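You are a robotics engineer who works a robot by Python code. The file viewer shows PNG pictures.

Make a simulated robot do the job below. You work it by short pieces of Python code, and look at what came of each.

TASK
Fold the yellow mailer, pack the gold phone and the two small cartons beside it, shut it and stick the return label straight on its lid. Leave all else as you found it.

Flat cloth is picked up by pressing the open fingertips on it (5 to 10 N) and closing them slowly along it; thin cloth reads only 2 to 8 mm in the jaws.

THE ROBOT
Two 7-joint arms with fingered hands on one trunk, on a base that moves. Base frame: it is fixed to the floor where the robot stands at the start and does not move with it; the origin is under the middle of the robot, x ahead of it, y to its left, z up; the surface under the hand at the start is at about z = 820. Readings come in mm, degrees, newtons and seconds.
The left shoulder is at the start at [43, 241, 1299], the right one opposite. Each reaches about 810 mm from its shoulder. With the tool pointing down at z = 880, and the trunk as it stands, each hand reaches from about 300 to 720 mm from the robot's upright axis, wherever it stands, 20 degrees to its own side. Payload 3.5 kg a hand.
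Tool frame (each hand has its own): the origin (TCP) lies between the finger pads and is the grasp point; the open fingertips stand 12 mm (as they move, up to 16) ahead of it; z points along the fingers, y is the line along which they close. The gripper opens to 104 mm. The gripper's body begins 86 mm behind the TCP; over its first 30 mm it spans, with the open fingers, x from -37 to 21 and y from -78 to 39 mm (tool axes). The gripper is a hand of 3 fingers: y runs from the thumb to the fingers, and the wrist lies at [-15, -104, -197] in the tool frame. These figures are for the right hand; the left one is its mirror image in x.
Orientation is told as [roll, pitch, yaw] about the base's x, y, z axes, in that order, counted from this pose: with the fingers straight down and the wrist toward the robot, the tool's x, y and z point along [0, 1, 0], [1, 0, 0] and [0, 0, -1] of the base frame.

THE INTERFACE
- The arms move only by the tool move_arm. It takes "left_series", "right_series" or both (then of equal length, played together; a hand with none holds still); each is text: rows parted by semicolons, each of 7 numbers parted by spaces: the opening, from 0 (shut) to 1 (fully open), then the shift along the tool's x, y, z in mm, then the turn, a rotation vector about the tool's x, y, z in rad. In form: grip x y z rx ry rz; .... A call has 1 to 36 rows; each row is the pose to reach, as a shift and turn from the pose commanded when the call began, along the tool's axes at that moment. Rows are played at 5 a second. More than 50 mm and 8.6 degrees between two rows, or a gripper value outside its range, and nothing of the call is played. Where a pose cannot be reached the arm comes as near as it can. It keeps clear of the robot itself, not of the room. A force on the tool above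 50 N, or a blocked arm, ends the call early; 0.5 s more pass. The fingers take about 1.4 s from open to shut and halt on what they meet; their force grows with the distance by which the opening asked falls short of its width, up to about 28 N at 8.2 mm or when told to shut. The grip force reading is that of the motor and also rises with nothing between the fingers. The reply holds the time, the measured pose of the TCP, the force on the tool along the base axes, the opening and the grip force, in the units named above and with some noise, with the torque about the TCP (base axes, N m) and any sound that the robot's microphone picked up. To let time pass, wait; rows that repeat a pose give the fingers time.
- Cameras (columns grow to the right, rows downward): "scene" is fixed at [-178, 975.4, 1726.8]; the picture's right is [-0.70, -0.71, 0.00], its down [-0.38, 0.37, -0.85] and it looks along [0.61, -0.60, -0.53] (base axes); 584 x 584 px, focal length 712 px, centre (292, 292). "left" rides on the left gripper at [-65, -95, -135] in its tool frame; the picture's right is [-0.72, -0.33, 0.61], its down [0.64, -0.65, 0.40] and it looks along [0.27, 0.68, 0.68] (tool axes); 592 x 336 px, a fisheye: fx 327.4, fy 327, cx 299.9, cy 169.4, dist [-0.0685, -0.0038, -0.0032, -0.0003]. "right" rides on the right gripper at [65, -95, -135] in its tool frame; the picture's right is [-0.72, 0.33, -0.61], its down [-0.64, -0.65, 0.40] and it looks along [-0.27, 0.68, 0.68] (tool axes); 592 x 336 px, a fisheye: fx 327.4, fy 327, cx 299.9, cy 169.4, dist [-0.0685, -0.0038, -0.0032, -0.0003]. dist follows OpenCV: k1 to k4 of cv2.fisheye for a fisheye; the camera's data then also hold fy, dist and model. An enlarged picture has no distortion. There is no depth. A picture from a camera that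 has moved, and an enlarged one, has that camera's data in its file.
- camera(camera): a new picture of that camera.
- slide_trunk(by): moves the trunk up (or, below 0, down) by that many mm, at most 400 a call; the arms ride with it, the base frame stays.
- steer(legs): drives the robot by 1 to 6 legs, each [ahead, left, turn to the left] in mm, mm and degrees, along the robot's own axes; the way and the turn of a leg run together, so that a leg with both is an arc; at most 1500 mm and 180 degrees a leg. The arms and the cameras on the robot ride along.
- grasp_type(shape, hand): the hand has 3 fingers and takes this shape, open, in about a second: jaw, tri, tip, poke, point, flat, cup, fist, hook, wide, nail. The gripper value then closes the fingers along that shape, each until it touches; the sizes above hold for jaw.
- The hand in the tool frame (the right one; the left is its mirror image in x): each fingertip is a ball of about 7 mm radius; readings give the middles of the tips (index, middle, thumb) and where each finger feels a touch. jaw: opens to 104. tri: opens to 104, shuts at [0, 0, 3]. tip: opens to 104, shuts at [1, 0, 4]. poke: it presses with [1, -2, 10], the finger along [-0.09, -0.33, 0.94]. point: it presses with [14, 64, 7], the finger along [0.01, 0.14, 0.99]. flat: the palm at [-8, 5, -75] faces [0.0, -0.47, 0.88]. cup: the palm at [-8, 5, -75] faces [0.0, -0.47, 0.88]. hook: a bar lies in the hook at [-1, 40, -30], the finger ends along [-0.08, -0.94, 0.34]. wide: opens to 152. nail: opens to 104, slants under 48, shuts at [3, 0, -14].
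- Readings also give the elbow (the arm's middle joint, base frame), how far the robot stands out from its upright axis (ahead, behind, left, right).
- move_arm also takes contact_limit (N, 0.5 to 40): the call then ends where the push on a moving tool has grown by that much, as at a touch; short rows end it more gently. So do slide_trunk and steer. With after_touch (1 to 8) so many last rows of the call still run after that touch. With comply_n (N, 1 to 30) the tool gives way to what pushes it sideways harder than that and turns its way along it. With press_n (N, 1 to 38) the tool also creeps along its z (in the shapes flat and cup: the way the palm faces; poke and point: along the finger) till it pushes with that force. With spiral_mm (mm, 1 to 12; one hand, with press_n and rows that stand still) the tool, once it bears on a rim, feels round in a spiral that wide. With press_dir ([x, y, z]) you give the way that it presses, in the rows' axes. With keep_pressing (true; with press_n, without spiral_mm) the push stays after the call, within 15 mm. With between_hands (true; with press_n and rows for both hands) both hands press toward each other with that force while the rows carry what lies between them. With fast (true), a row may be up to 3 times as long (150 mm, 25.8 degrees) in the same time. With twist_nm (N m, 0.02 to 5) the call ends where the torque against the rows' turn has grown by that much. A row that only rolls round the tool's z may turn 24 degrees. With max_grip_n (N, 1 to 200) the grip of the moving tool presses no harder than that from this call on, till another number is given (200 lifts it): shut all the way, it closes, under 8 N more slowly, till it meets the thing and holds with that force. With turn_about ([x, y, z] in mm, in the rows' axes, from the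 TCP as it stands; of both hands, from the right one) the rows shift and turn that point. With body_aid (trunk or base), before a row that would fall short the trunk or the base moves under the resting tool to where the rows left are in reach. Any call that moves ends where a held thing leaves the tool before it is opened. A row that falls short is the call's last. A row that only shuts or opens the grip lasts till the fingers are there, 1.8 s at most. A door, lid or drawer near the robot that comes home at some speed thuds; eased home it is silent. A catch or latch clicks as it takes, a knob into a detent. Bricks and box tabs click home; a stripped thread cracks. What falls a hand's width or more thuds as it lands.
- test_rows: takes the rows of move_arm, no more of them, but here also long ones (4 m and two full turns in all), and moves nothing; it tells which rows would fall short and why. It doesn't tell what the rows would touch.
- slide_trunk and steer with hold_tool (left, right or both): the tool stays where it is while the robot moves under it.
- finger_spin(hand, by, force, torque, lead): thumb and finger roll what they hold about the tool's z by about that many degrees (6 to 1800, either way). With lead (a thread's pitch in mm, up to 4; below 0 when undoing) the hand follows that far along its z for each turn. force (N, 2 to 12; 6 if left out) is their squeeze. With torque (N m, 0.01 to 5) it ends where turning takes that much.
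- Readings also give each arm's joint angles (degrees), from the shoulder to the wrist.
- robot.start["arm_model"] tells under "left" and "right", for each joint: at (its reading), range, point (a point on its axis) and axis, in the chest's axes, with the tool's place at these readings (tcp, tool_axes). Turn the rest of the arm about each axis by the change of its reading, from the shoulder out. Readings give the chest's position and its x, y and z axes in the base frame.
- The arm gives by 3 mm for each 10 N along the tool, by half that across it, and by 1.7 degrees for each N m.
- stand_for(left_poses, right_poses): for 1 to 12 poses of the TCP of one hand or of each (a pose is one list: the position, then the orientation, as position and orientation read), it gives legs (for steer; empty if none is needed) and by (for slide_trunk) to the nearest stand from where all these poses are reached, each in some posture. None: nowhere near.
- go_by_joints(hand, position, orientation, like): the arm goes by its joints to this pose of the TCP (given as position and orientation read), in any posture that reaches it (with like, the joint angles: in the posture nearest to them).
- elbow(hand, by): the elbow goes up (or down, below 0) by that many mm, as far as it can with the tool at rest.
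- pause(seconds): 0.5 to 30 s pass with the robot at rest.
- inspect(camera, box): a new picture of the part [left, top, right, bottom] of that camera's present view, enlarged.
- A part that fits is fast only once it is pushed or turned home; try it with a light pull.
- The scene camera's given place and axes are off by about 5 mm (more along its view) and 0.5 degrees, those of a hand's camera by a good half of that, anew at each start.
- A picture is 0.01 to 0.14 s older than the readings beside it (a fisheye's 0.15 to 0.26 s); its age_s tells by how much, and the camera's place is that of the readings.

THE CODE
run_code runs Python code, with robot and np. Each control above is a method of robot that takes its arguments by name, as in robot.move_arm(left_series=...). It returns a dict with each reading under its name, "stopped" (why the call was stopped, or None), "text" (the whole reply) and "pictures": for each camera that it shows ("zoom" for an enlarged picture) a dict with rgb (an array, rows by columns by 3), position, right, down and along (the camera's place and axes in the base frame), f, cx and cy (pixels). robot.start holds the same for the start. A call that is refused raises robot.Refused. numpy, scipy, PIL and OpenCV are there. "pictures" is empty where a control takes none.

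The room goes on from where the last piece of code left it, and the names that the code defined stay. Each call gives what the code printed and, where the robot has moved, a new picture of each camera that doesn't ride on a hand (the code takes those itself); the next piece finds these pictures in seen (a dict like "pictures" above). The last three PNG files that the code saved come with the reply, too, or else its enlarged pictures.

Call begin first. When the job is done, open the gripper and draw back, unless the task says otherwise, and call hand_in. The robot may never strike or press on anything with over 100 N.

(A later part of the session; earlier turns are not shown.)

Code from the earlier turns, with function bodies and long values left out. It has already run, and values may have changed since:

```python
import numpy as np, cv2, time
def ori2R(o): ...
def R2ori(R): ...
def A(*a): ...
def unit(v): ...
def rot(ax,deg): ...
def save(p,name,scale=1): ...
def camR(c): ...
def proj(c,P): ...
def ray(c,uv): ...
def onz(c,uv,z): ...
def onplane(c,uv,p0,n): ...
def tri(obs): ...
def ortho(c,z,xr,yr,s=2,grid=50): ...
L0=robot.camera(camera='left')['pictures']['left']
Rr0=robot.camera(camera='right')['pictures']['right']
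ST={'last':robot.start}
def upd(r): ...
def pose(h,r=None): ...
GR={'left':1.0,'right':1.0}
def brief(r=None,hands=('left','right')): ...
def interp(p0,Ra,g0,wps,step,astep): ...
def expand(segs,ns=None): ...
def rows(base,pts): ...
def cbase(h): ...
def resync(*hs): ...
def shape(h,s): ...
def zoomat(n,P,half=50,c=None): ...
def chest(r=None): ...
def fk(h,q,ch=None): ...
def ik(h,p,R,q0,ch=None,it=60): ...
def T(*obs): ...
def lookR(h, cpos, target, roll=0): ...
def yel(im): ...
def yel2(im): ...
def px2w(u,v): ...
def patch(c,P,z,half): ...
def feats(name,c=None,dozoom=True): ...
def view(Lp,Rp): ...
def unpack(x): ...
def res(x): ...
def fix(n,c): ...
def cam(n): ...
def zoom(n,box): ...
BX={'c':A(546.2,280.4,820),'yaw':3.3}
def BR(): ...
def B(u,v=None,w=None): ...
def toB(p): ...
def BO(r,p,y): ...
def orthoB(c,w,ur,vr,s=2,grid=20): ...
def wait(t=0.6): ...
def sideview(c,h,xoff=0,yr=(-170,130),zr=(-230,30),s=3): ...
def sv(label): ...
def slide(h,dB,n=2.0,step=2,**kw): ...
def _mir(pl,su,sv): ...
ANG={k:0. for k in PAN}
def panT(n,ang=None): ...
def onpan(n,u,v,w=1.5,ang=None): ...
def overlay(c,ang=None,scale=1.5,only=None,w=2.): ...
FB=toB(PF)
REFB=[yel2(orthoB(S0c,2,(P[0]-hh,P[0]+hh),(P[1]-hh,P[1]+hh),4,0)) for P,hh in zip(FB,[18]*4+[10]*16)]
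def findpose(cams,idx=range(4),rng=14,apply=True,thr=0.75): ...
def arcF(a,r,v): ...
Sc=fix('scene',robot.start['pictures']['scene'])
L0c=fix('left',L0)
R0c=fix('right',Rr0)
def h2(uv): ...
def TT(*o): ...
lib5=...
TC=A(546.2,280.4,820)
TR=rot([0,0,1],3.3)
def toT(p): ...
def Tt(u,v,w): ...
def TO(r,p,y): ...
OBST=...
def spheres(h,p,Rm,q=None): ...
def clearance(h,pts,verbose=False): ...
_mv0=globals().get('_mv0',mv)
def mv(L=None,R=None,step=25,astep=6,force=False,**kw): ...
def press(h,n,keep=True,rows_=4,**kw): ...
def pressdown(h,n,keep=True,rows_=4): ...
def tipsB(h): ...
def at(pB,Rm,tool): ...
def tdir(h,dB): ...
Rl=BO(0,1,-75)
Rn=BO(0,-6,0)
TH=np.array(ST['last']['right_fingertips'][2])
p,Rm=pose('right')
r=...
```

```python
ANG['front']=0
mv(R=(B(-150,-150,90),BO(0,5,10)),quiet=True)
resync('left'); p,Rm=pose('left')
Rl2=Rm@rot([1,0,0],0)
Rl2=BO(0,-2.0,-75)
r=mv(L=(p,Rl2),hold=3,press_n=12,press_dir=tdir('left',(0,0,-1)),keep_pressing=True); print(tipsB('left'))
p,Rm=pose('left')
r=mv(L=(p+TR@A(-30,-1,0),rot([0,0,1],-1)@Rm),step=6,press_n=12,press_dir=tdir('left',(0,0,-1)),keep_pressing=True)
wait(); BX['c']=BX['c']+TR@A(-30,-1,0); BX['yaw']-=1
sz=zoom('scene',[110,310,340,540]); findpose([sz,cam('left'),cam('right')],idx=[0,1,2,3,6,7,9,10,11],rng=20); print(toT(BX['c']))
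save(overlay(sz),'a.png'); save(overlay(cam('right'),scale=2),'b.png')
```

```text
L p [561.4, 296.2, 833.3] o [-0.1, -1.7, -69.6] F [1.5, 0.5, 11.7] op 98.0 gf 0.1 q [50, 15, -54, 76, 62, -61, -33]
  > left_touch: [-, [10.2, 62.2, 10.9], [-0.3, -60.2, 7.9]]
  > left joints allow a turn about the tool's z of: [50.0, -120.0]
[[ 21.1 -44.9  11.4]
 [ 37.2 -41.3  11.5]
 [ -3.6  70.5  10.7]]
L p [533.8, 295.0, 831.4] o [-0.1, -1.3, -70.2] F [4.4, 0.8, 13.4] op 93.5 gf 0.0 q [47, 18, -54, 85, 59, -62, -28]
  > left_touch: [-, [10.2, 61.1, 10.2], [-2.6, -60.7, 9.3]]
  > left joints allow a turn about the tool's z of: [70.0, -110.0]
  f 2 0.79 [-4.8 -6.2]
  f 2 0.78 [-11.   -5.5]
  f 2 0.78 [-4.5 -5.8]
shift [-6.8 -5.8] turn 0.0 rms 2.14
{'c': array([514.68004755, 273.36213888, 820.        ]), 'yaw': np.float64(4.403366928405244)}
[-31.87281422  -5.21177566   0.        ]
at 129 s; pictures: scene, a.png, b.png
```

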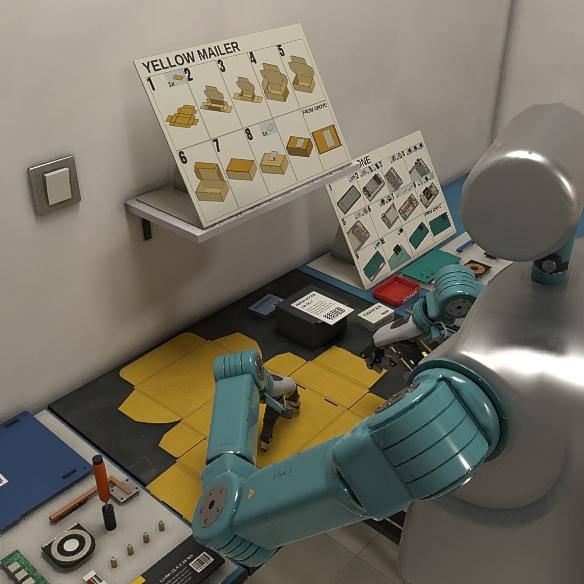

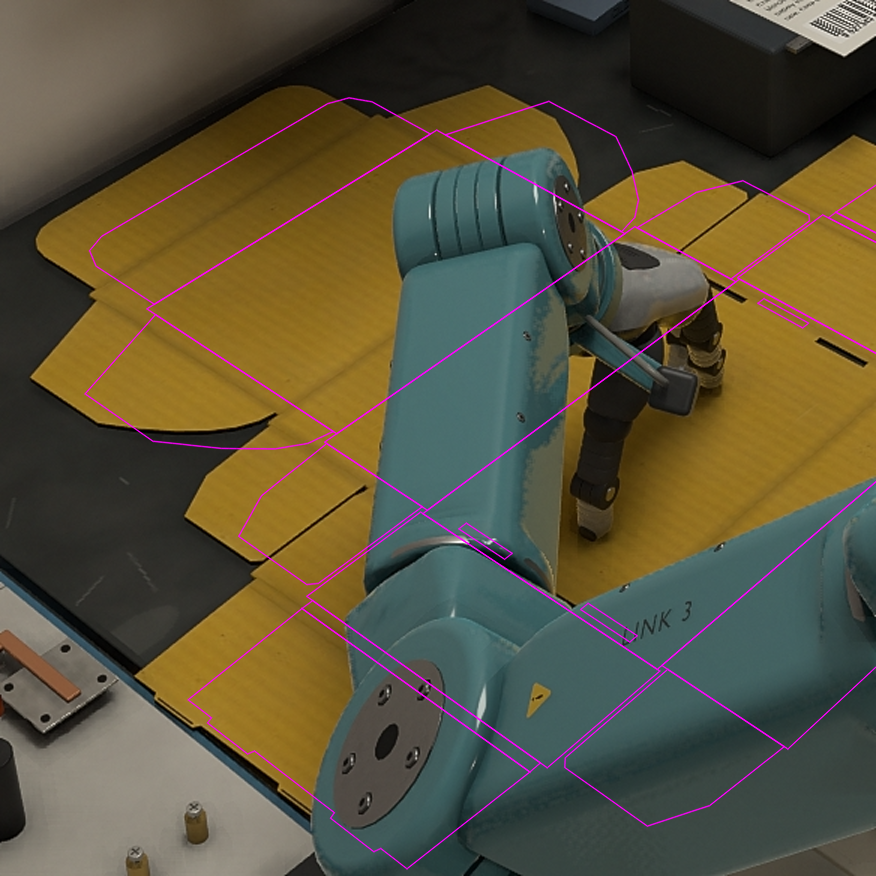

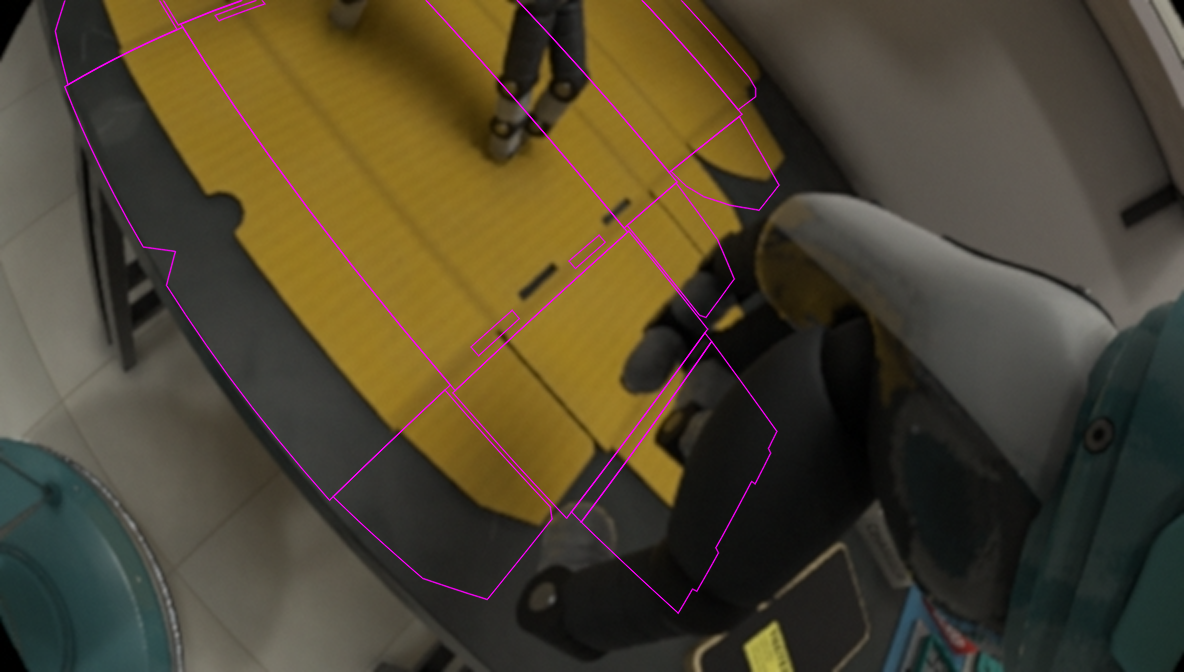

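```python
BX['c']=A(549,281,820); BX['yaw']=5.3
findpose([sz,cam('left'),cam('right')],idx=[0,1,2,3,6,7,9,10,11],rng=14); print(toT(BX['c']))
resync('left'); p,Rm=pose('left'); mv(L=(p+A(0,0,30),None),quiet=True)
shape('left','wide'); Rl=BO(0,0,-80)
mv(L=(B(10,0,8),Rl),quiet=True)
r=mv(L=(B(10,0,-12),Rl),step=3,contact_limit=3)
r=pressdown('left',8); brief(r,('left',)); print(tipsB('left'))
p,Rm=pose('left')
r=mv(L=(p+TR@A(-20,-1,0),rot([0,0,1],-1)@Rm),step=5,press_n=8,press_dir=tdir('left',(0,0,-1)),keep_pressing=True)
wait(); BX['c']=BX['c']+TR@A(-12,-1,0); BX['yaw']-=.5
sz=zoom('scene',[110,310,340,540]); findpose([sz,cam('left'),cam('right')],idx=[0,1,2,3,6,7,9,10,11],rng=20,thr=.85); print(toT(BX['c']))
save(overlay(sz),'a.png'); save(overlay(cam('right'),scale=2),'b.png')
```

```text
f 3 0.8 [6.8 0.5]
  f 9 1.0 [-1.5  1.2]
  f 10 1.0 [-0.5  1.5]
  f 11 1.0 [-1.5  0.8]
  f 3 0.99 [-2.8  2.2]
  f 2 0.97 [1.8 1.2]
  f 3 0.99 [1.5 1. ]
  f 10 0.97 [5.5 1.5]
shift [0.8 0.6] turn 0.35 rms 2.15
{'c': array([549.77298831, 281.68585732, 820.        ]), 'yaw': np.float64(5.650851190346093)}
[3.64108276 1.07804954 0.        ]
!! off left 6.0 mm 1.1 deg
STOPPED: stopped in row 6 (left hand): the force on the tool changed by as much as was asked; the commanded pose now lies on the row's line, as far along as the tool got
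L p [559.3, 283.4, 816.6] o [0.0, -0.2, -74.4] F [0.0, 0.3, 0.4] op 151.9 gf 0.2 q [51, 12, -55, 70, 64, -62, -40]
  > left_touch: [-, [8.9, 88.5, -7.6], -]
  > left joints allow a turn about the tool's z of: [40.0, -110.0]
  > stopped in row 6 (left hand): the force on the tool changed by as much as was asked; the commanded pose now lies on the row's line, as far along as the tool got
L p [559.6, 283.2, 816.1] o [0.1, -0.8, -74.5] F [-0.9, 1.6, 7.2] op 151.9 gf 0.1 q [50, 12, -55, 70, 64, -61, -40]
  > left_touch: [-, [9.3, 87.7, -6.2], [-0.7, -83.0, -8.5]]
  > left joints allow a turn about the tool's z of: [40.0, -110.0]
[[ 17.5 -82.2  12. ]
 [ 35.4 -79.1  11. ]
 [ -3.7  83.3  10.4]]
L p [541.0, 280.5, 813.6] o [0.1, -0.8, -75.2] F [2.9, -0.5, 8.4] op 151.9 gf 0.1 q [48, 14, -55, 76, 63, -62, -38]
  > left_touch: [-, [9.5, 89.3, -7.4], [0.6, -84.1, -9.6]]
  > left joints allow a turn about the tool's z of: [50.0, -110.0]
  f 9 1.0 [7.5 1.8]
  f 10 1.0 [9.2 1.8]
  f 11 1.0 [7.5 1. ]
  f 3 0.99 [8.8 0. ]
  f 2 0.87 [11.8  0.8]
  f 3 0.98 [11.2  0.8]
  f 10 0.98 [15.   1.8]
shift [9.8 0. ] turn 0.51 rms 1.38
{'c': array([547.56096379, 280.87731232, 820.        ]), 'yaw': np.float64(5.656813764801554)}
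[1.38618309 0.39817829 0.        ]
at 140 s; pictures: scene, a.png, b.png
```

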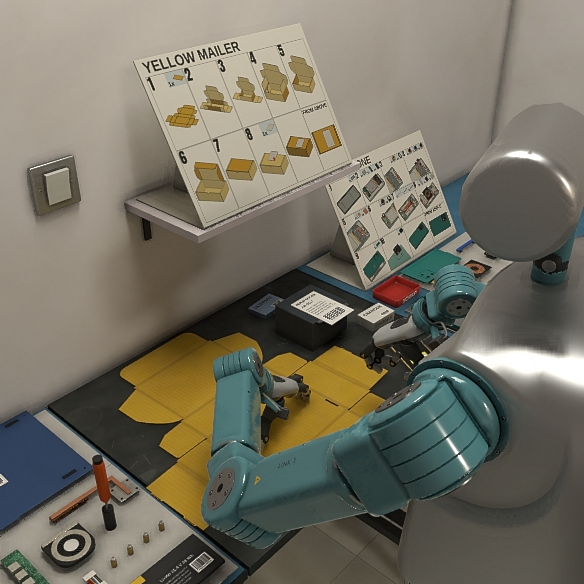

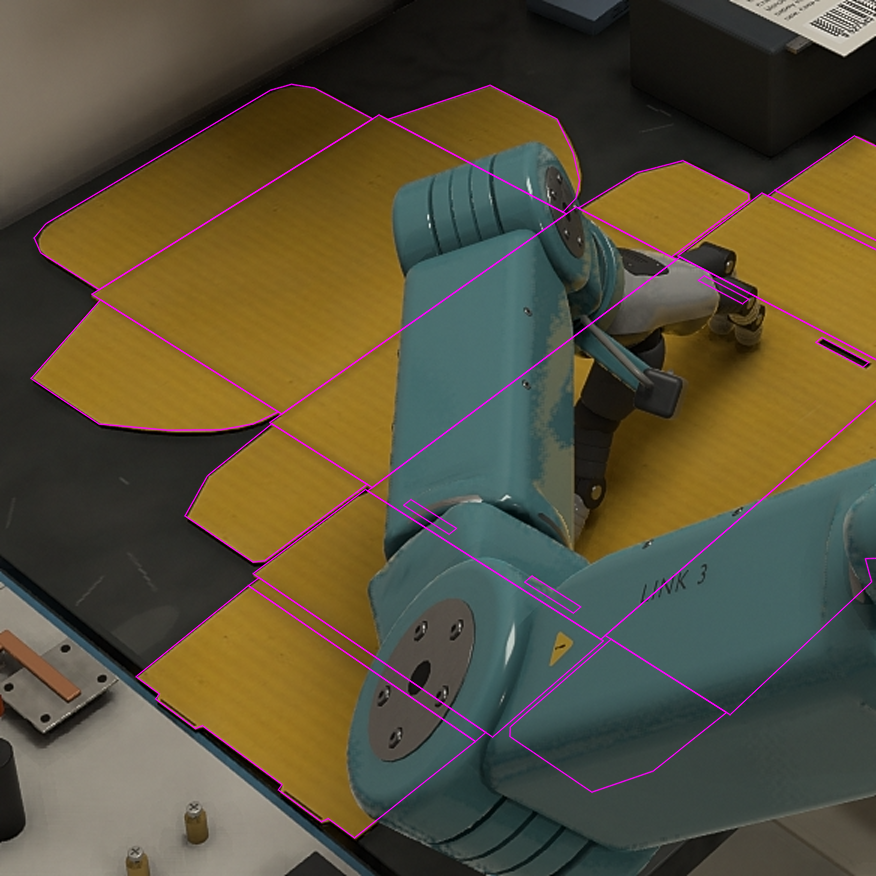

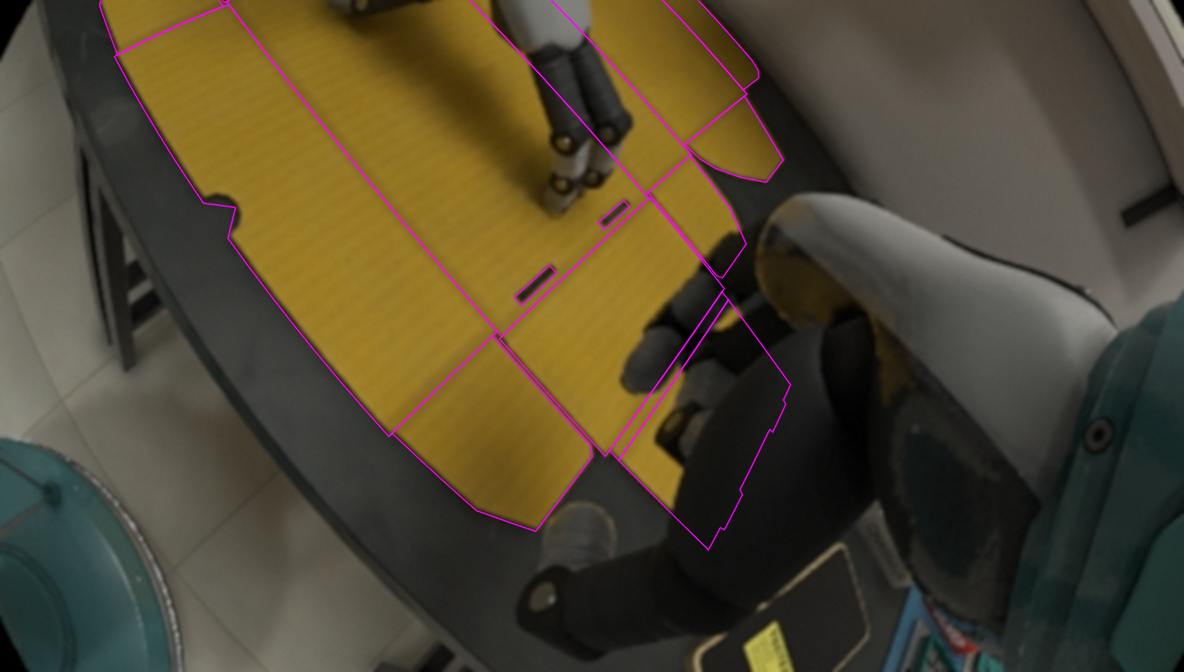

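```python
resync('left'); p,Rm=pose('left'); mv(L=(p+A(0,0,15),None),quiet=True)
TH=np.array(ST['last']['left_fingertips'][2]); Rl=BO(0,-15,-60)
mv(L=(at((20,40,20),Rl,TH),Rl),quiet=True)
r=mv(L=(at((20,40,0),Rl,TH),Rl),step=3,contact_limit=3)
r=pressdown('left',6); brief(r,('left',)); print(tipsB('left'))
for i in range(3):
    r=slide('left',(-5,0,0),n=6,step=2.5,keep_pressing=True)
wait(); 
sz=zoom('scene',[110,310,340,540]); findpose([sz,cam('left'),cam('right')],idx=[0,1,2,3,6,7,9,10,11],rng=20,thr=.85); print(toT(BX['c']))
save(overlay(sz),'a.png'); save(zoomat('right',B(10,40,10),50),'b.png')
```

```text
STOPPED: stopped in row 5 (left hand): the force on the tool changed by as much as was asked; the commanded pose now lies on the row's line, as far along as the tool got
L p [610.4, 254.1, 834.7] o [0.4, -13.9, -55.0] F [0.1, -0.2, 0.4] op 152.2 gf 0.1 q [46, 9, -49, 71, 52, -46, -24]
  > left_touch: [-, -, [0.0, -85.9, -9.0]]
  > left joints allow a turn about the tool's z of: [50.0, -60.0]
  > stopped in row 5 (left hand): the force on the tool changed by as much as was asked; the commanded pose now lies on the row's line, as far along as the tool got
L p [608.7, 254.3, 833.4] o [0.6, -13.7, -55.0] F [1.2, -0.7, 5.7] op 152.2 gf 0.1 q [46, 9, -49, 71, 52, -45, -24]
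  > left_touch: [-, -, [-0.3, -84.3, -10.1]]
  > left joints allow a turn about the tool's z of: [50.0, -60.0]
[[  90.1 -103.1   47.4]
 [ 105.6  -94.5   46.8]
 [  17.5   42.4    9.3]]
[[86.7, -103.6, 46.1], [14.5, 41.4, 7.0]] F [2.5, 0.0, 7.6] touch [None, None, [0.5, -84.9, -10.0]]
[[80.8, -103.1, 46.0], [8.1, 42.1, 7.8]] F [2.0, 0.9, 6.0] touch [None, None, [-0.2, -85.0, -9.3]]
[[76.0, -103.5, 47.1], [3.2, 41.4, 8.4]] F [2.5, 0.3, 6.6] touch [None, None, [-0.3, -85.2, -9.3]]
  f 2 0.99 [-4.8  0.2]
  f 9 1.0 [-5.   0.2]
  f 10 1.0 [-4.5  0.5]
  f 11 1.0 [-5.  0.]
  f 2 0.99 [-5.   1.2]
  f 3 0.99 [-4.8  0.8]
  f 2 0.97 [-2.   0.8]
  f 3 0.99 [-2.5  0.5]
  f 10 0.97 [1.5 0.5]
shift [-3.8  0.2] turn 0.19 rms 1.43
{'c': array([543.80766672, 280.67863624, 820.        ]), 'yaw': np.float64(5.849556052926119)}
[-2.37232692  0.41588655  0.        ]
at 148 s; pictures: scene, a.png, b.png
```

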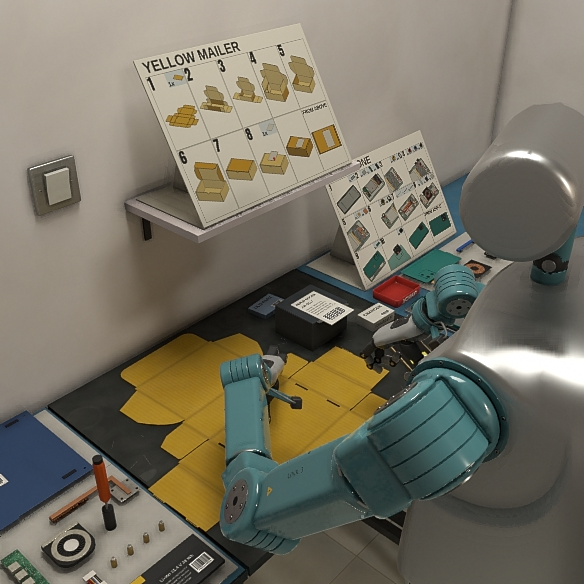

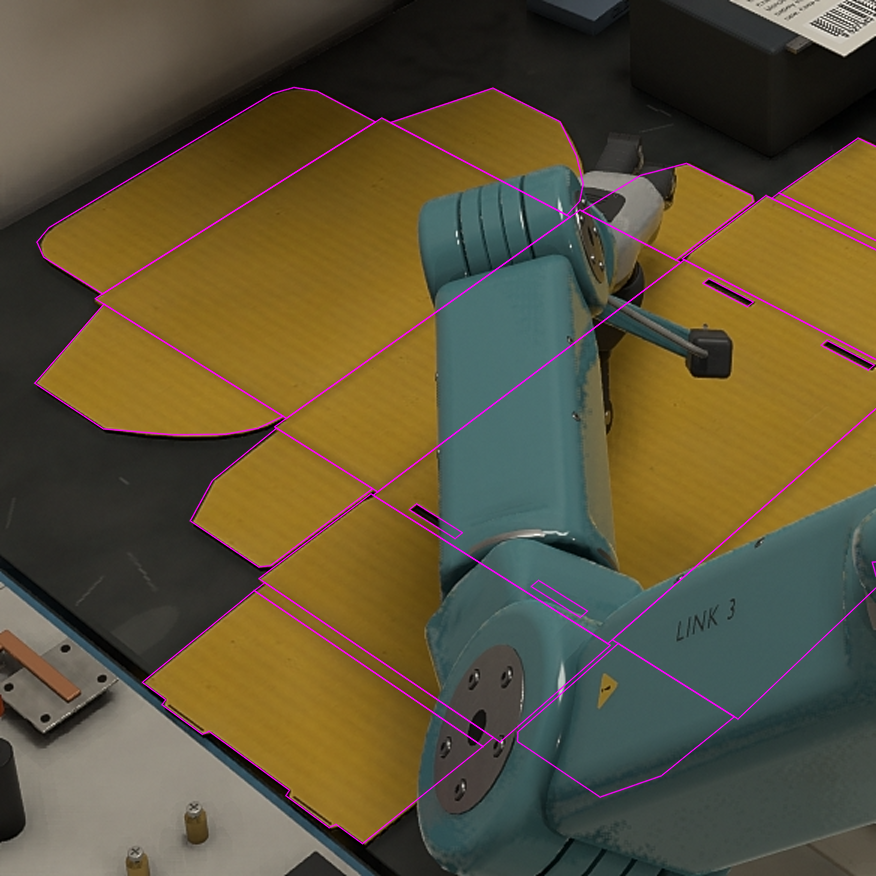

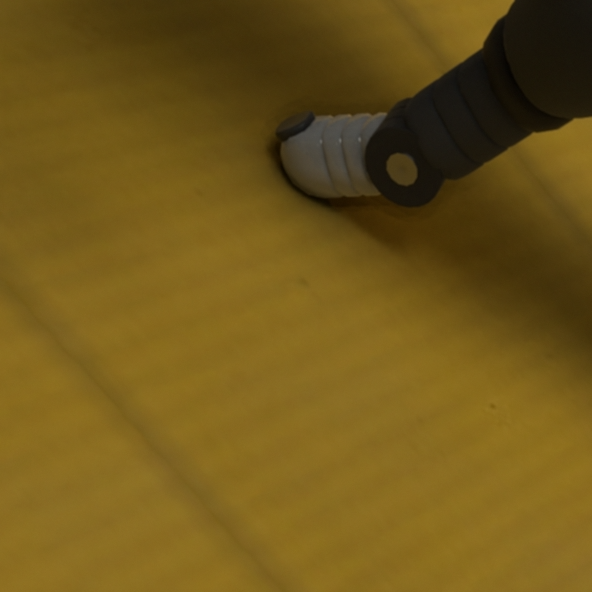

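```python
resync(); p,Rm=pose('left'); mv(L=(p+A(0,0,50),None),quiet=True)
shape('left','poke'); shape('right','poke')
PL=np.array(ST['last']['left_fingertips'][0]); PR=np.array(ST['last']['right_fingertips'][0]); print(PL,PR)
Rl=BO(0,-15,-10); Rr=BO(0,-15,10)
mv(L=[(at((60,110,70),Rl,PL),Rl),(at((157,146,30),Rl,PL),Rl)],R=[(at((0,-140,90),Rr,PR),Rr),(at((157,-146,30),Rr,PR),Rr)])
r=mv(L=(at((157,146,2),Rl,PL),Rl),step=3,contact_limit=2); print(tipsB('left')[0])
r=mv(R=(at((157,-146,2),Rr,PR),Rr),step=3,contact_limit=2); print(tipsB('right')[0])
wait(); save(overlay(cam('left'),scale=2),'a.png'); save(overlay(cam('right'),scale=2),'b.png')
```

```text
[-1.9  0.5  2.7] [2.  3.7 3.6]
L p [681.4, 444.2, 849.3] o [-0.8, -15.1, -3.6] F [-0.2, -0.3, 0.3] op 0.0 gf 0.1 q [37, 13, -29, 80, 7, -52, 24]
R p [708.8, 147.7, 852.9] o [0.1, -14.7, 16.1] F [-0.3, 0.0, -0.3] op 0.0 gf 0.0 q [41, 15, -31, 75, 16, -49, 16]
  > left joints allow a turn about the tool's z of: [80.0, -100.0]
  > right joints allow a turn about the tool's z of: [100.0, -70.0]
STOPPED: stopped in row 9 (left hand): the force on the tool changed by as much as was asked; the commanded pose now lies on the row's line, as far along as the tool got
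L p [683.4, 445.6, 828.9] o [-0.8, -15.1, -3.6] F [-0.6, 0.5, 1.1] op 0.0 gf 0.0 q [36, 13, -30, 76, 6, -48, 24]
  > left joints allow a turn about the tool's z of: [80.0, -90.0]
  > stopped in row 9 (left hand): the force on the tool changed by as much as was asked; the commanded pose now lies on the row's line, as far along as the tool got
[155.2 146.3   5. ]
  [chk] right {'dispenser': (18, 3, 0)} reach 509 ikerr 0.0 [ 40.  13. -32.  70.  15. -43.  16.]
STOPPED: stopped in row 10 (right hand): the force on the tool changed by as much as was asked; the commanded pose now lies on the row's line, as far along as the tool got
R p [710.8, 147.0, 829.9] o [0.1, -14.9, 16.1] F [-0.7, 0.4, 1.2] op 0.0 gf 0.1 q [40, 14, -32, 71, 15, -44, 16]
  > right_touch: [[5.0, 1.7, 10.2], -, -]
  > right joints allow a turn about the tool's z of: [90.0, -60.0]
  > stopped in row 10 (right hand): the force on the tool changed by as much as was asked; the commanded pose now lies on the row's line, as far along as the tool got
[ 151.7 -147.9    6.6]
at 162 s; pictures: scene, a.png, b.png
```

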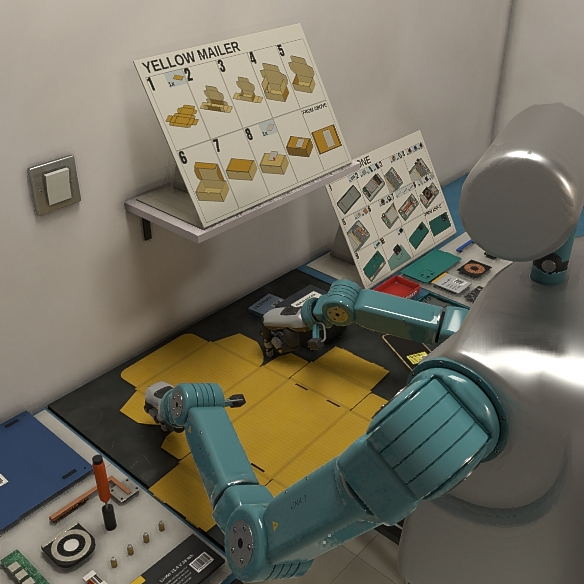

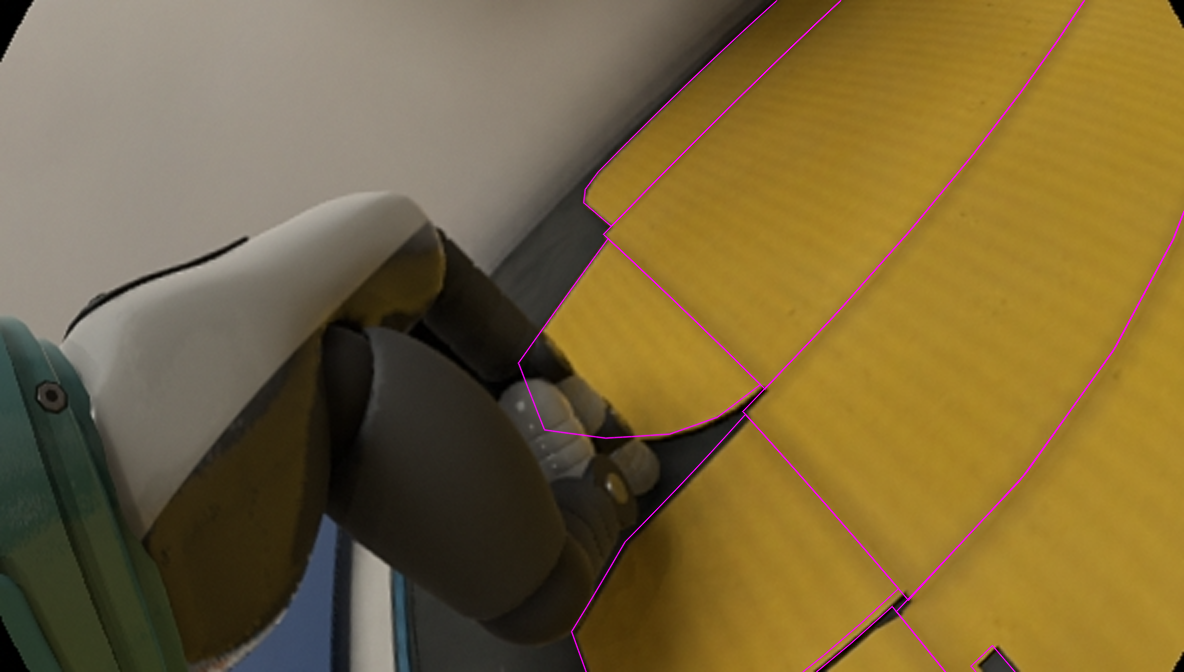

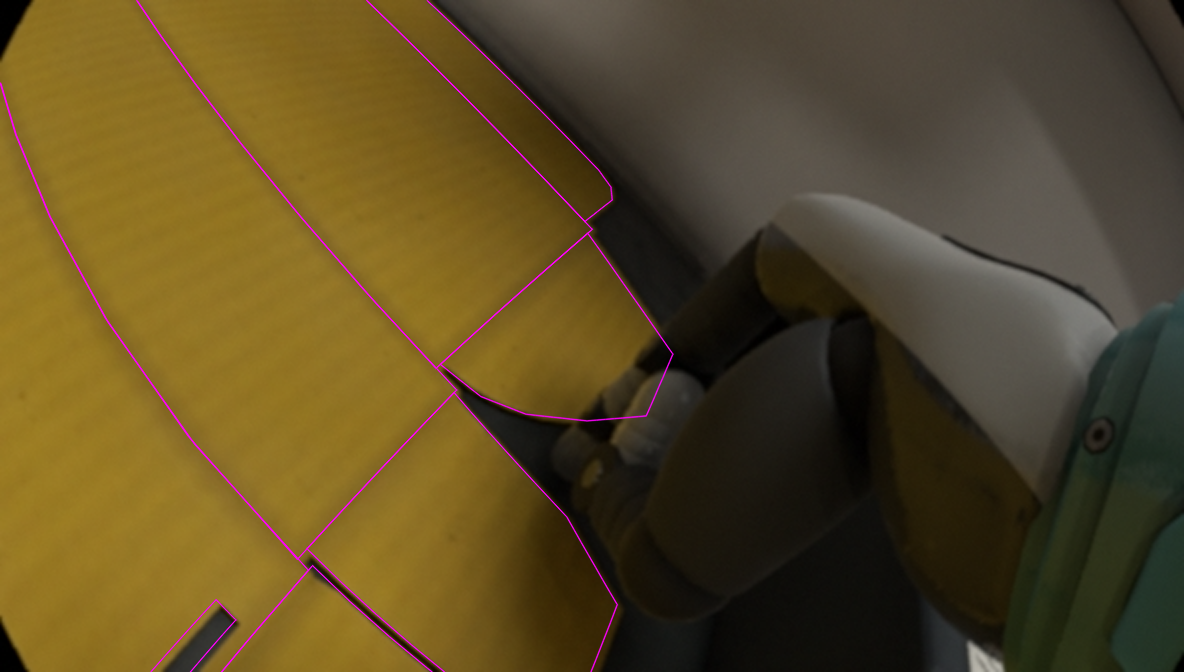

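```python
resync()
def tipT(h,i=0):
    p,Rm=pose(h); return toT(p+Rm@np.array(ST['last'][h+'_fingertips'][i]))
tl,tr=tipT('left'),tipT('right'); print(tl,tr)
dl=A(76-tl[0],-9,0); dr=A(76-tr[0],-9,0)
r=mv(L=(pose('left')[0]+TR@dl,None),R=(pose('right')[0]+TR@dr,None),step=4,press_n=2,press_dir=tdir('left',(0,0,-1)))
print(tipT('left'),tipT('right'))
wait(); BX['c']=Tt(-70,0,0); BX['yaw']=3.3
sz=zoom('scene',[110,310,340,540]); findpose([sz,cam('left'),cam('right')],idx=[0,1,2,3,9,10,11,12],rng=20,thr=.85); print(toT(BX['c']))
save(overlay(cam('left'),scale=2),'a.png'); save(overlay(cam('right'),scale=2),'b.png')
```

```text
[146.18223522 155.71634262   5.74310592] [ 158.99594046 -140.16080553    6.73143048]
  [chk] right {'dispenser': (30, 2, 0)} reach 482 ikerr 0.0 [ 25.  21. -29.  95.  10. -52.  21.]
L p [614.0, 431.2, 829.4] o [-0.7, -15.4, -3.7] F [1.2, -0.1, 1.8] op 0.0 gf 0.0 q [24, 15, -29, 95, 0, -55, 28]
R p [628.2, 133.1, 828.2] o [0.1, -15.0, 16.1] F [-0.4, 0.4, 2.0] op 0.0 gf 0.1 q [24, 20, -29, 95, 10, -52, 21]
  > left_touch: [[-3.9, 2.5, 9.6], -, -]
  > right_touch: [[3.8, 4.4, 10.4], -, -]
  > left joints allow a turn about the tool's z of: [140.0, -40.0]
  > right joints allow a turn about the tool's z of: [50.0, -130.0]
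[ 78.23819384 144.66547541   6.6803711 ] [  76.60963589 -148.37082742    5.62598703]
  f 9 1.0 [-0.5 -0.8]
  f 10 1.0 [-0.8 -0.8]
  f 11 1.0 [-0.5 -0.8]
  f 9 0.99 [  6.  -10.8]
  f 11 0.97 [-11.5   0.5]
  f 10 0.99 [ 5.8 14. ]
shift [ 0.5 -2.3] turn 0.68 rms 6.39
{'c': array([476.9341339 , 274.08198881, 820.        ]), 'yaw': np.float64(3.980636857042267)}
[-69.51470076  -2.32031258   0.        ]
at 167 s; pictures: scene, a.png, b.png
```

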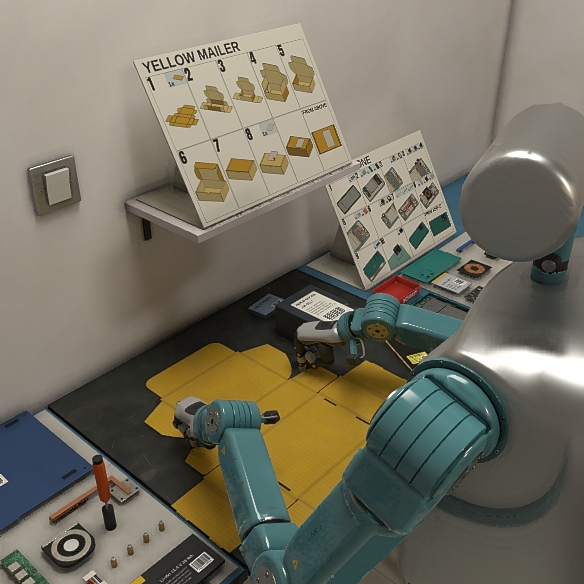

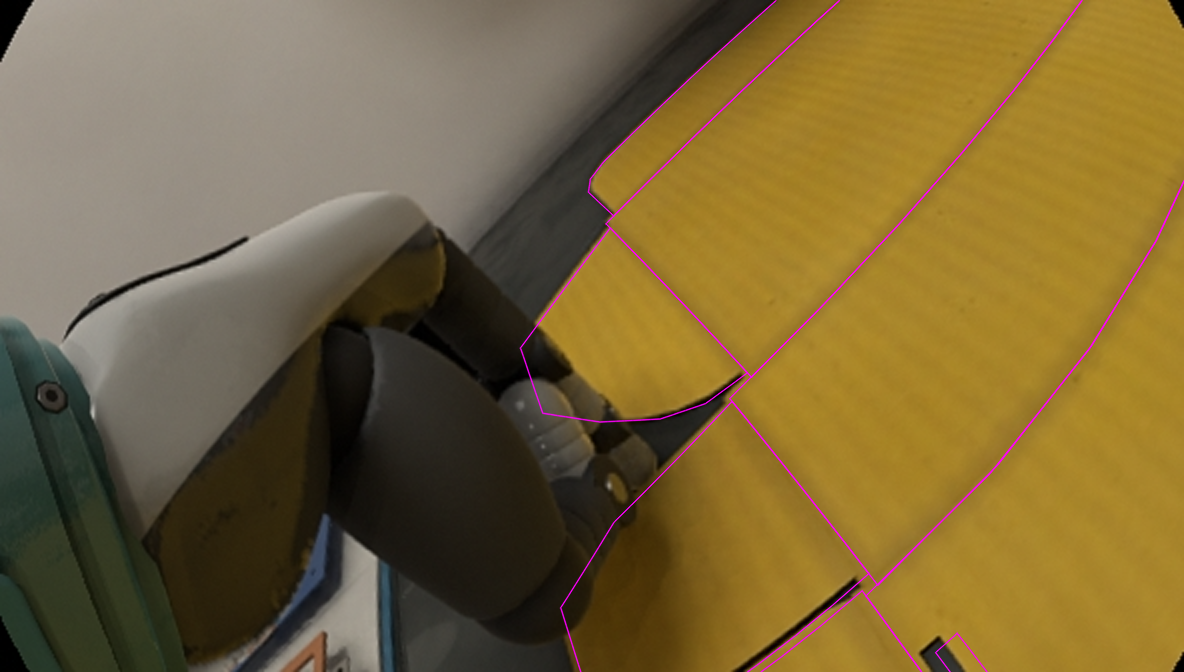

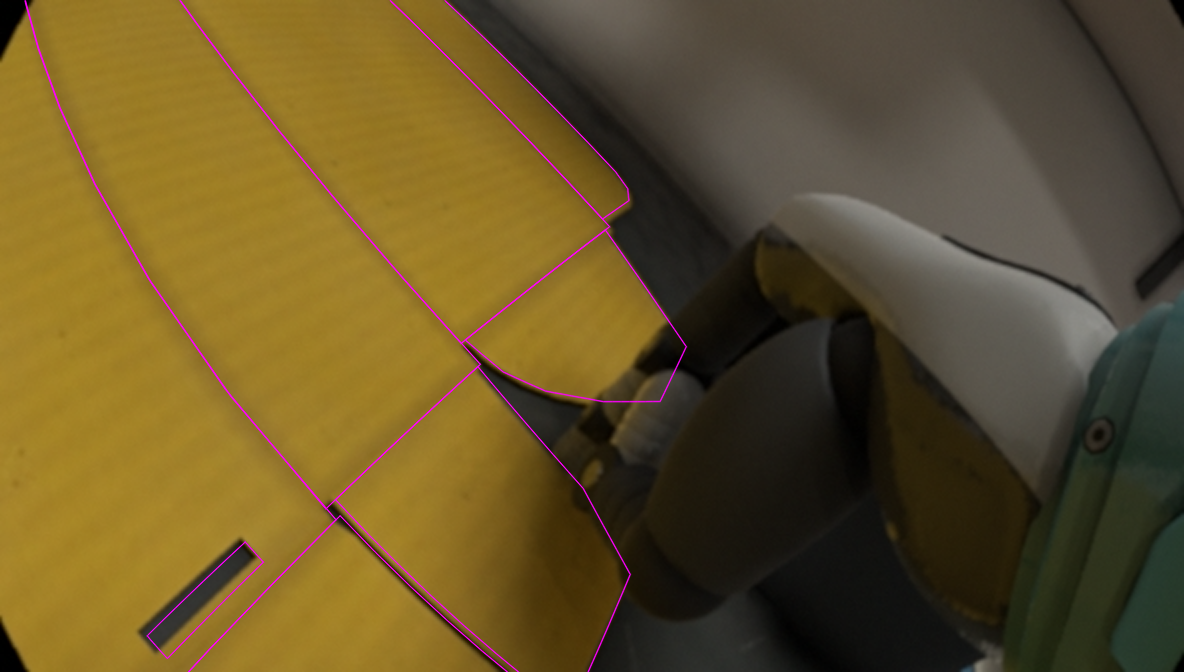

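```python
lib6=r'''
def findpose(cams,idx=range(4),rng=14,apply=True,thr=0.85,verbose=False):
    src=[];dst=[]
    for c in cams:
        for i in idx:
            P=FB[i]; hh=(18 if i<4 else 10)+rng
            im=yel2(orthoB(c,2,(P[0]-hh,P[0]+hh),(P[1]-hh,P[1]+hh),4,0))
            if im.std()<1e-3: continue
            m=cv2.matchTemplate(im,REFB[i],cv2.TM_CCOEFF_NORMED); _,mx,_,(a,b)=cv2.minMaxLoc(m)
            if mx>(thr if i<4 else .97) and 0<a<m.shape[1]-1 and 0<b<m.shape[0]-1:
                src.append(np.r_[P[:2],i]); dst.append(P[:2]+A(rng-b/4,rng-a/4))
                if verbose: print('  f',i,round(mx,2),(dst[-1]-P[:2]).round(1))
    if len(src)<2: print('too few'); return
    ids=np.array(src)[:,2]; src=np.array(src)[:,:2];dst=np.array(dst)
    def fit(m):
        s0=src[m]-src[m].mean(0); d0=dst[m]-dst[m].mean(0)
        th=np.arctan2((s0[:,0]*d0[:,1]-s0[:,1]*d0[:,0]).sum(),(s0*d0).sum()); R2=rot([0,0,1],np.degrees(th))[:2,:2]
        t=dst[m].mean(0)-R2@src[m].mean(0); return th,t,np.linalg.norm(src@R2.T+t-dst,axis=1)
    best=None
    for i in range(len(src)):
        for j in range(i):
            if ids[i]==ids[j]: continue
            e=fit([i,j])[2]; sc=np.minimum(e,3.5).sum()
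            if best is None or sc<best[0]: best=(sc,e<3.5)
    if best is None or len(set(ids[best[1]]))<2: print('too few'); return
    th,t,e=fit(best[1]); print('shift',t.round(1),'turn',round(np.degrees(th),2),'ids',ids[best[1]],'of',len(ids),'res',e[best[1]].round(1))
    if apply: BX['c']=B(t[0],t[1],0); BX['yaw']+=np.degrees(th); print('box T',toT(BX['c']).round(1),round(BX['yaw'],2))
def tipT(h,i=0):
    p,Rm=pose(h); return toT(p+Rm@np.array(ST['last'][h+'_fingertips'][i]))
def tip(h,i=0): return np.array(ST['last'][h+'_fingertips'][i],float)
def up(h,d=40,**kw):
    resync(h); return mv(**{h[0].upper():(pose(h)[0]+A(0,0,d),None)},quiet=True,**kw)
def M(h,w,**kw): return mv(**{h[0].upper():w},**kw)
def holdat(h,u,v,Rm,n=12,i=0):
    t=tip(h,i); M(h,(at((u,v,18),Rm,t),Rm),quiet=True)
    M(h,(at((u,v,0),Rm,t),Rm),step=3,contact_limit=3,quiet=True); r=pressdown(h,n); print('hold',h,tipsB(h)[i],r[h+'_contact_force'])
def fitang(c,name,pts2d,pts,others=()):
    # least squares of hinge angles from picked pixels
    names=[name]+list(others)
    def f(x):
        a=dict(ANG); a.update(zip(names,x)); return np.concatenate([proj(c,B(onpan(n,u,v,2.,a)))-np.array(p) for (n,u,v),p in zip(pts,pts2d)])
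    from scipy.optimize import least_squares
    s=least_squares(f,[ANG[n] for n in names]); print(dict(zip(names,s.x.round(1))),s.fun.round(1)); ANG.update(zip(names,s.x))
'''
open('lib6.py','w').write(lib6); exec(lib6)
old=brief
def brief(r=None,hands=('left','right')):
    r=r or ST['last']
    if r.get('stopped'): print('STOPPED:',r['stopped'][:110])
    for h in hands:
        print(h[0].upper(),'pB',toB(r[h+'_position']).round(1).tolist(),'oB',R2ori(BR().T@ori2R(r[h+'_orientation'])).round(1).tolist(),'F',r.get(h+'_mean force',r[h+'_contact_force']),'op',r[h+'_opening'],'gf',r[h+'_finger_force'],'q',[int(round(x)) for x in r[h+'_joint angles']],'touch',r.get(h+'_touch'))
    known=('time_s','left_','right_','trunk','robot x','stands out','chest','left joints allow','right joints allow','stopped in')
    for l in r['text'].split('\n'):
        if not l.startswith(known): print('  >',l)
BX['c']=Tt(-70.6,-0.8,0); BX['yaw']=3.3
resync(); mv(L=(pose('left')[0]+A(0,0,70),None),R=(pose('right')[0]+A(0,0,90),None),quiet=True)
mv(L=(B(30,90,70),BO(0,0,-30)),R=(B(0,-130,100),BO(0,0,10)),quiet=True)
upd(robot.steer(legs=[[-55,0,0]])); resync()
shape('right','nail'); mv(R=(None,None,0.4),hold=1,quiet=True)
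wait(); findpose([zoom('scene',[110,310,400,584]),cam('left'),cam('right')],idx=[0,1,2,3,9,10,11,12],rng=10)
mv(L=(B(25,60,50),BO(0,-10,-45)),quiet=True)
holdat('left',25,60,BO(0,-10,-45),15)
TH=tip('right',2); Rn=BO(0,-25,0)
mv(R=[(at((-162,-50,40),Rn,TH),Rn),(at((-162,-50,-9),Rn,TH),Rn),(at((-138,-50,-9),Rn,TH),Rn)],test=True)
```

```text
shift [-0.8  0.6] turn 0.04 ids [ 0.  3.  9. 10. 11. 12.  1.  2.  3. 10.  0.  2.  3.] of 14 res [0.6 2.2 0.5 0.9 0.7 0.7 0.9 1.3 1.3 1.7 1.2 1.  0.2]
box T [-71.4  -0.2   0. ] 3.34
STOPPED: stopped in row 5 (left hand): the force on the tool changed by as much as was asked; the commanded pose now li
L pB [27.9, 63.6, 12.8] oB [-0.1, -9.7, -45.0] F [0.3, -0.6, -0.1] op 0.0 gf 0.0 q [29, 19, -37, 97, 35, -57, -8] touch None
hold left [24.6 61.  10.8] [-1.0, 0.9, 16.2]
  [chk] right {} reach 356 ikerr 0.1 [ -1.  17. -54. 116. -50. -65.  65.]
right hand would fall short: row 6, 7 (row 6: the arm would meet the robot's body; short by 21.0 mm and 4.0 degrees; another posture of the arm reaches the last pose; with body_aid the robot looks for a place from which the rows are in reach)
right fingertips at the last pose, as now bent (base frame): [[392.0, 222.0, 835.0], [350.0, 209.0, 851.0], [340.0, 219.0, 812.0]]
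at 179 s; pictures: scene, 259_zoom.png
```

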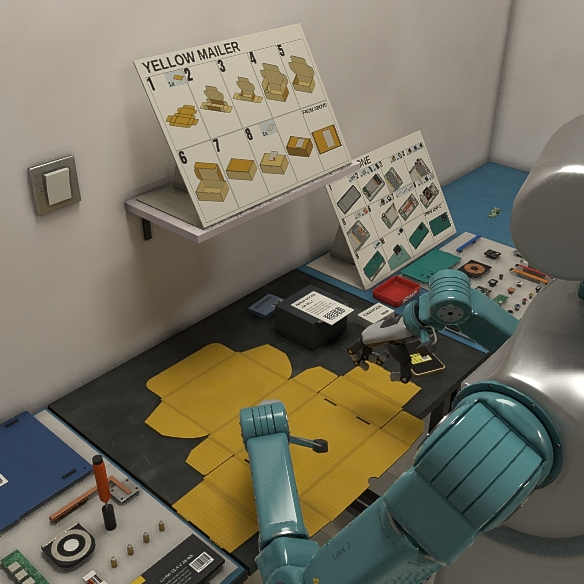

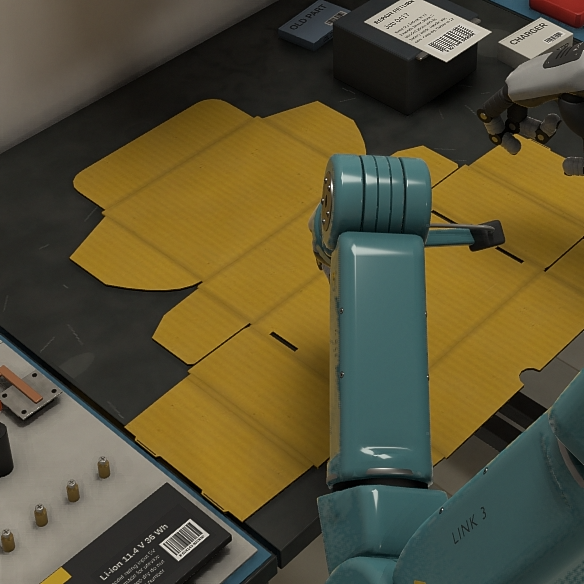

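```python
Rn=BO(0,-25,40)
path=[(at((-162,-70,40),Rn,TH),Rn),(at((-162,-70,-9),Rn,TH),Rn),(at((-138,-60,-9),Rn,TH),Rn)]
r=mv(R=path,test=True)
if 'every row' in r['text']:
    mv(R=path[:1],quiet=True); mv(R=path[1:],step=10,contact_limit=4); print(tipsB('right'))
    wait(); save(overlay(cam('right'),scale=2),'a.png')
```

```text
[chk] right {} reach 344 ikerr 0.0 [  0.  31. -43. 119.   2. -32.  18.]
every row is in reach
right fingertips at the last pose, as now bent (base frame): [[379.0, 245.0, 835.0], [354.0, 208.0, 851.0], [341.0, 209.0, 812.0]]
R pB [-110.7, -38.3, -9.1] oB [0.0, -24.9, 40.1] F [-0.3, -0.3, 0.1] op 41.4 gf 0.1 q [0, 31, -43, 120, 2, -32, 18] touch [None, None, [-7.1, -42.3, -29.1]]
[[ -96.1  -25.7   15.6]
 [-122.8  -60.7   31.4]
 [-136.8  -58.9   -7.8]]
at 185 s; pictures: scene, a.png
```

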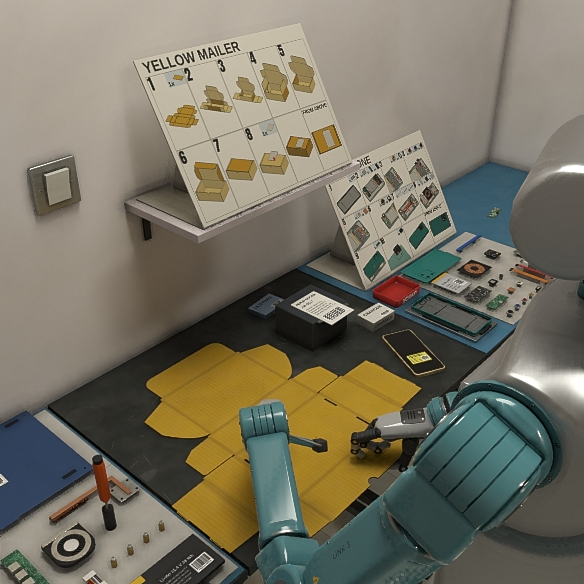

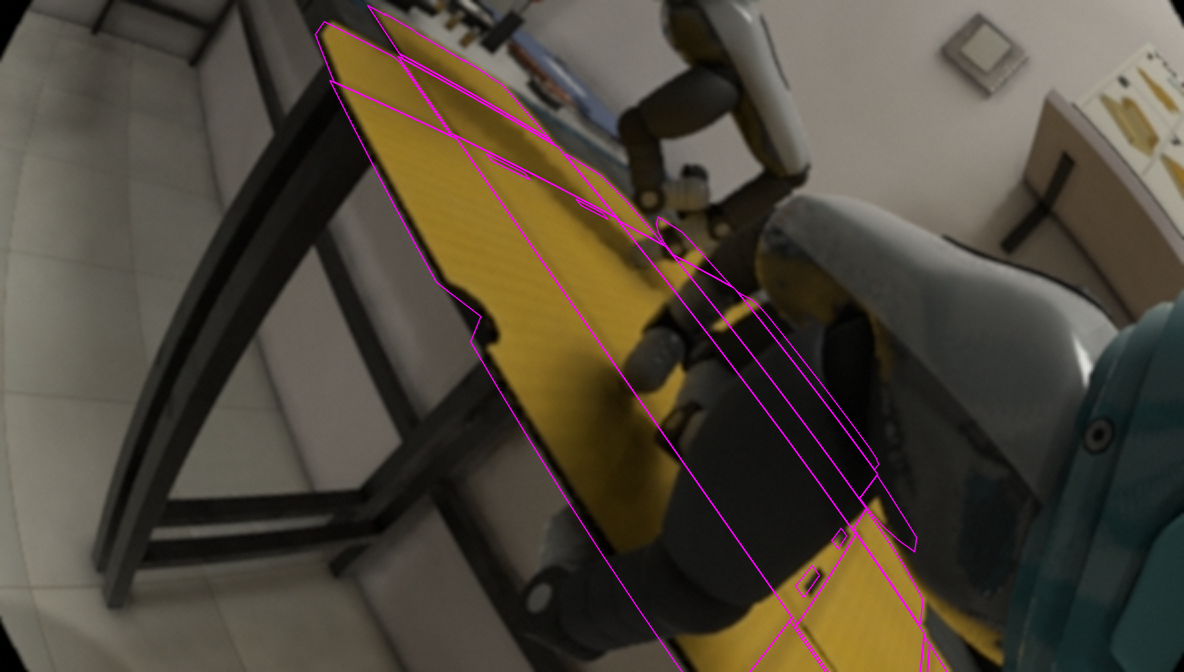

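```python
def AN(**k): a=dict(ANG); a.update(k); return a
TH=tip('right',2)
def fw(a,r=63,v=-60,off=-7): 
    Rn=BO(0,-25+min(a,50)*0.5,40); return (at(onpan('front',-74-r,v,off,AN(front=a)),Rn,TH),Rn)
for a0,a1 in ((0,20),(20,40),(40,60)):
    r=mv(R=[fw(a) for a in np.arange(a0+4,a1+1,4)],hold=4)
wait(); ANG['front']=60; c1=cam('left')
mv(R=[fw(a) for a in np.arange(55,19,-5)],hold=2)
wait(1); c2=cam('left'); save(np.vstack([overlay(c1),overlay(c2,AN(front=30))]),'a.png')
```

```text
R pB [-111.6, -39.1, 8.5] oB [-0.1, -15.3, 40.3] F [-0.38, -0.35, -4.46] op 42.3 gf 0.1 q [8, 30, -45, 124, 9, -52, 17] touch [None, None, [1.5, -24.8, -20.3]]
R pB [-104.5, -42.0, 21.3] oB [-0.2, -5.5, 40.4] F [-1.44, -2.24, -4.34] op 42.4 gf 0.1 q [17, 27, -46, 125, 16, -69, 16] touch [None, None, [0.4, -26.3, -20.0]]
R pB [-89.9, -41.2, 38.5] oB [0.2, -0.3, 39.9] F [-2.96, -1.01, -1.31] op 42.4 gf 0.0 q [23, 23, -46, 122, 21, -78, 16] touch [None, None, [1.2, -24.0, -9.2]]
R pB [-111.2, -39.2, 9.9] oB [0.0, -15.0, 39.9] F [0.05, 0.19, -0.13] op 41.5 gf 0.2 q [8, 30, -45, 125, 9, -52, 17] touch None
at 196 s; pictures: scene, a.png
```

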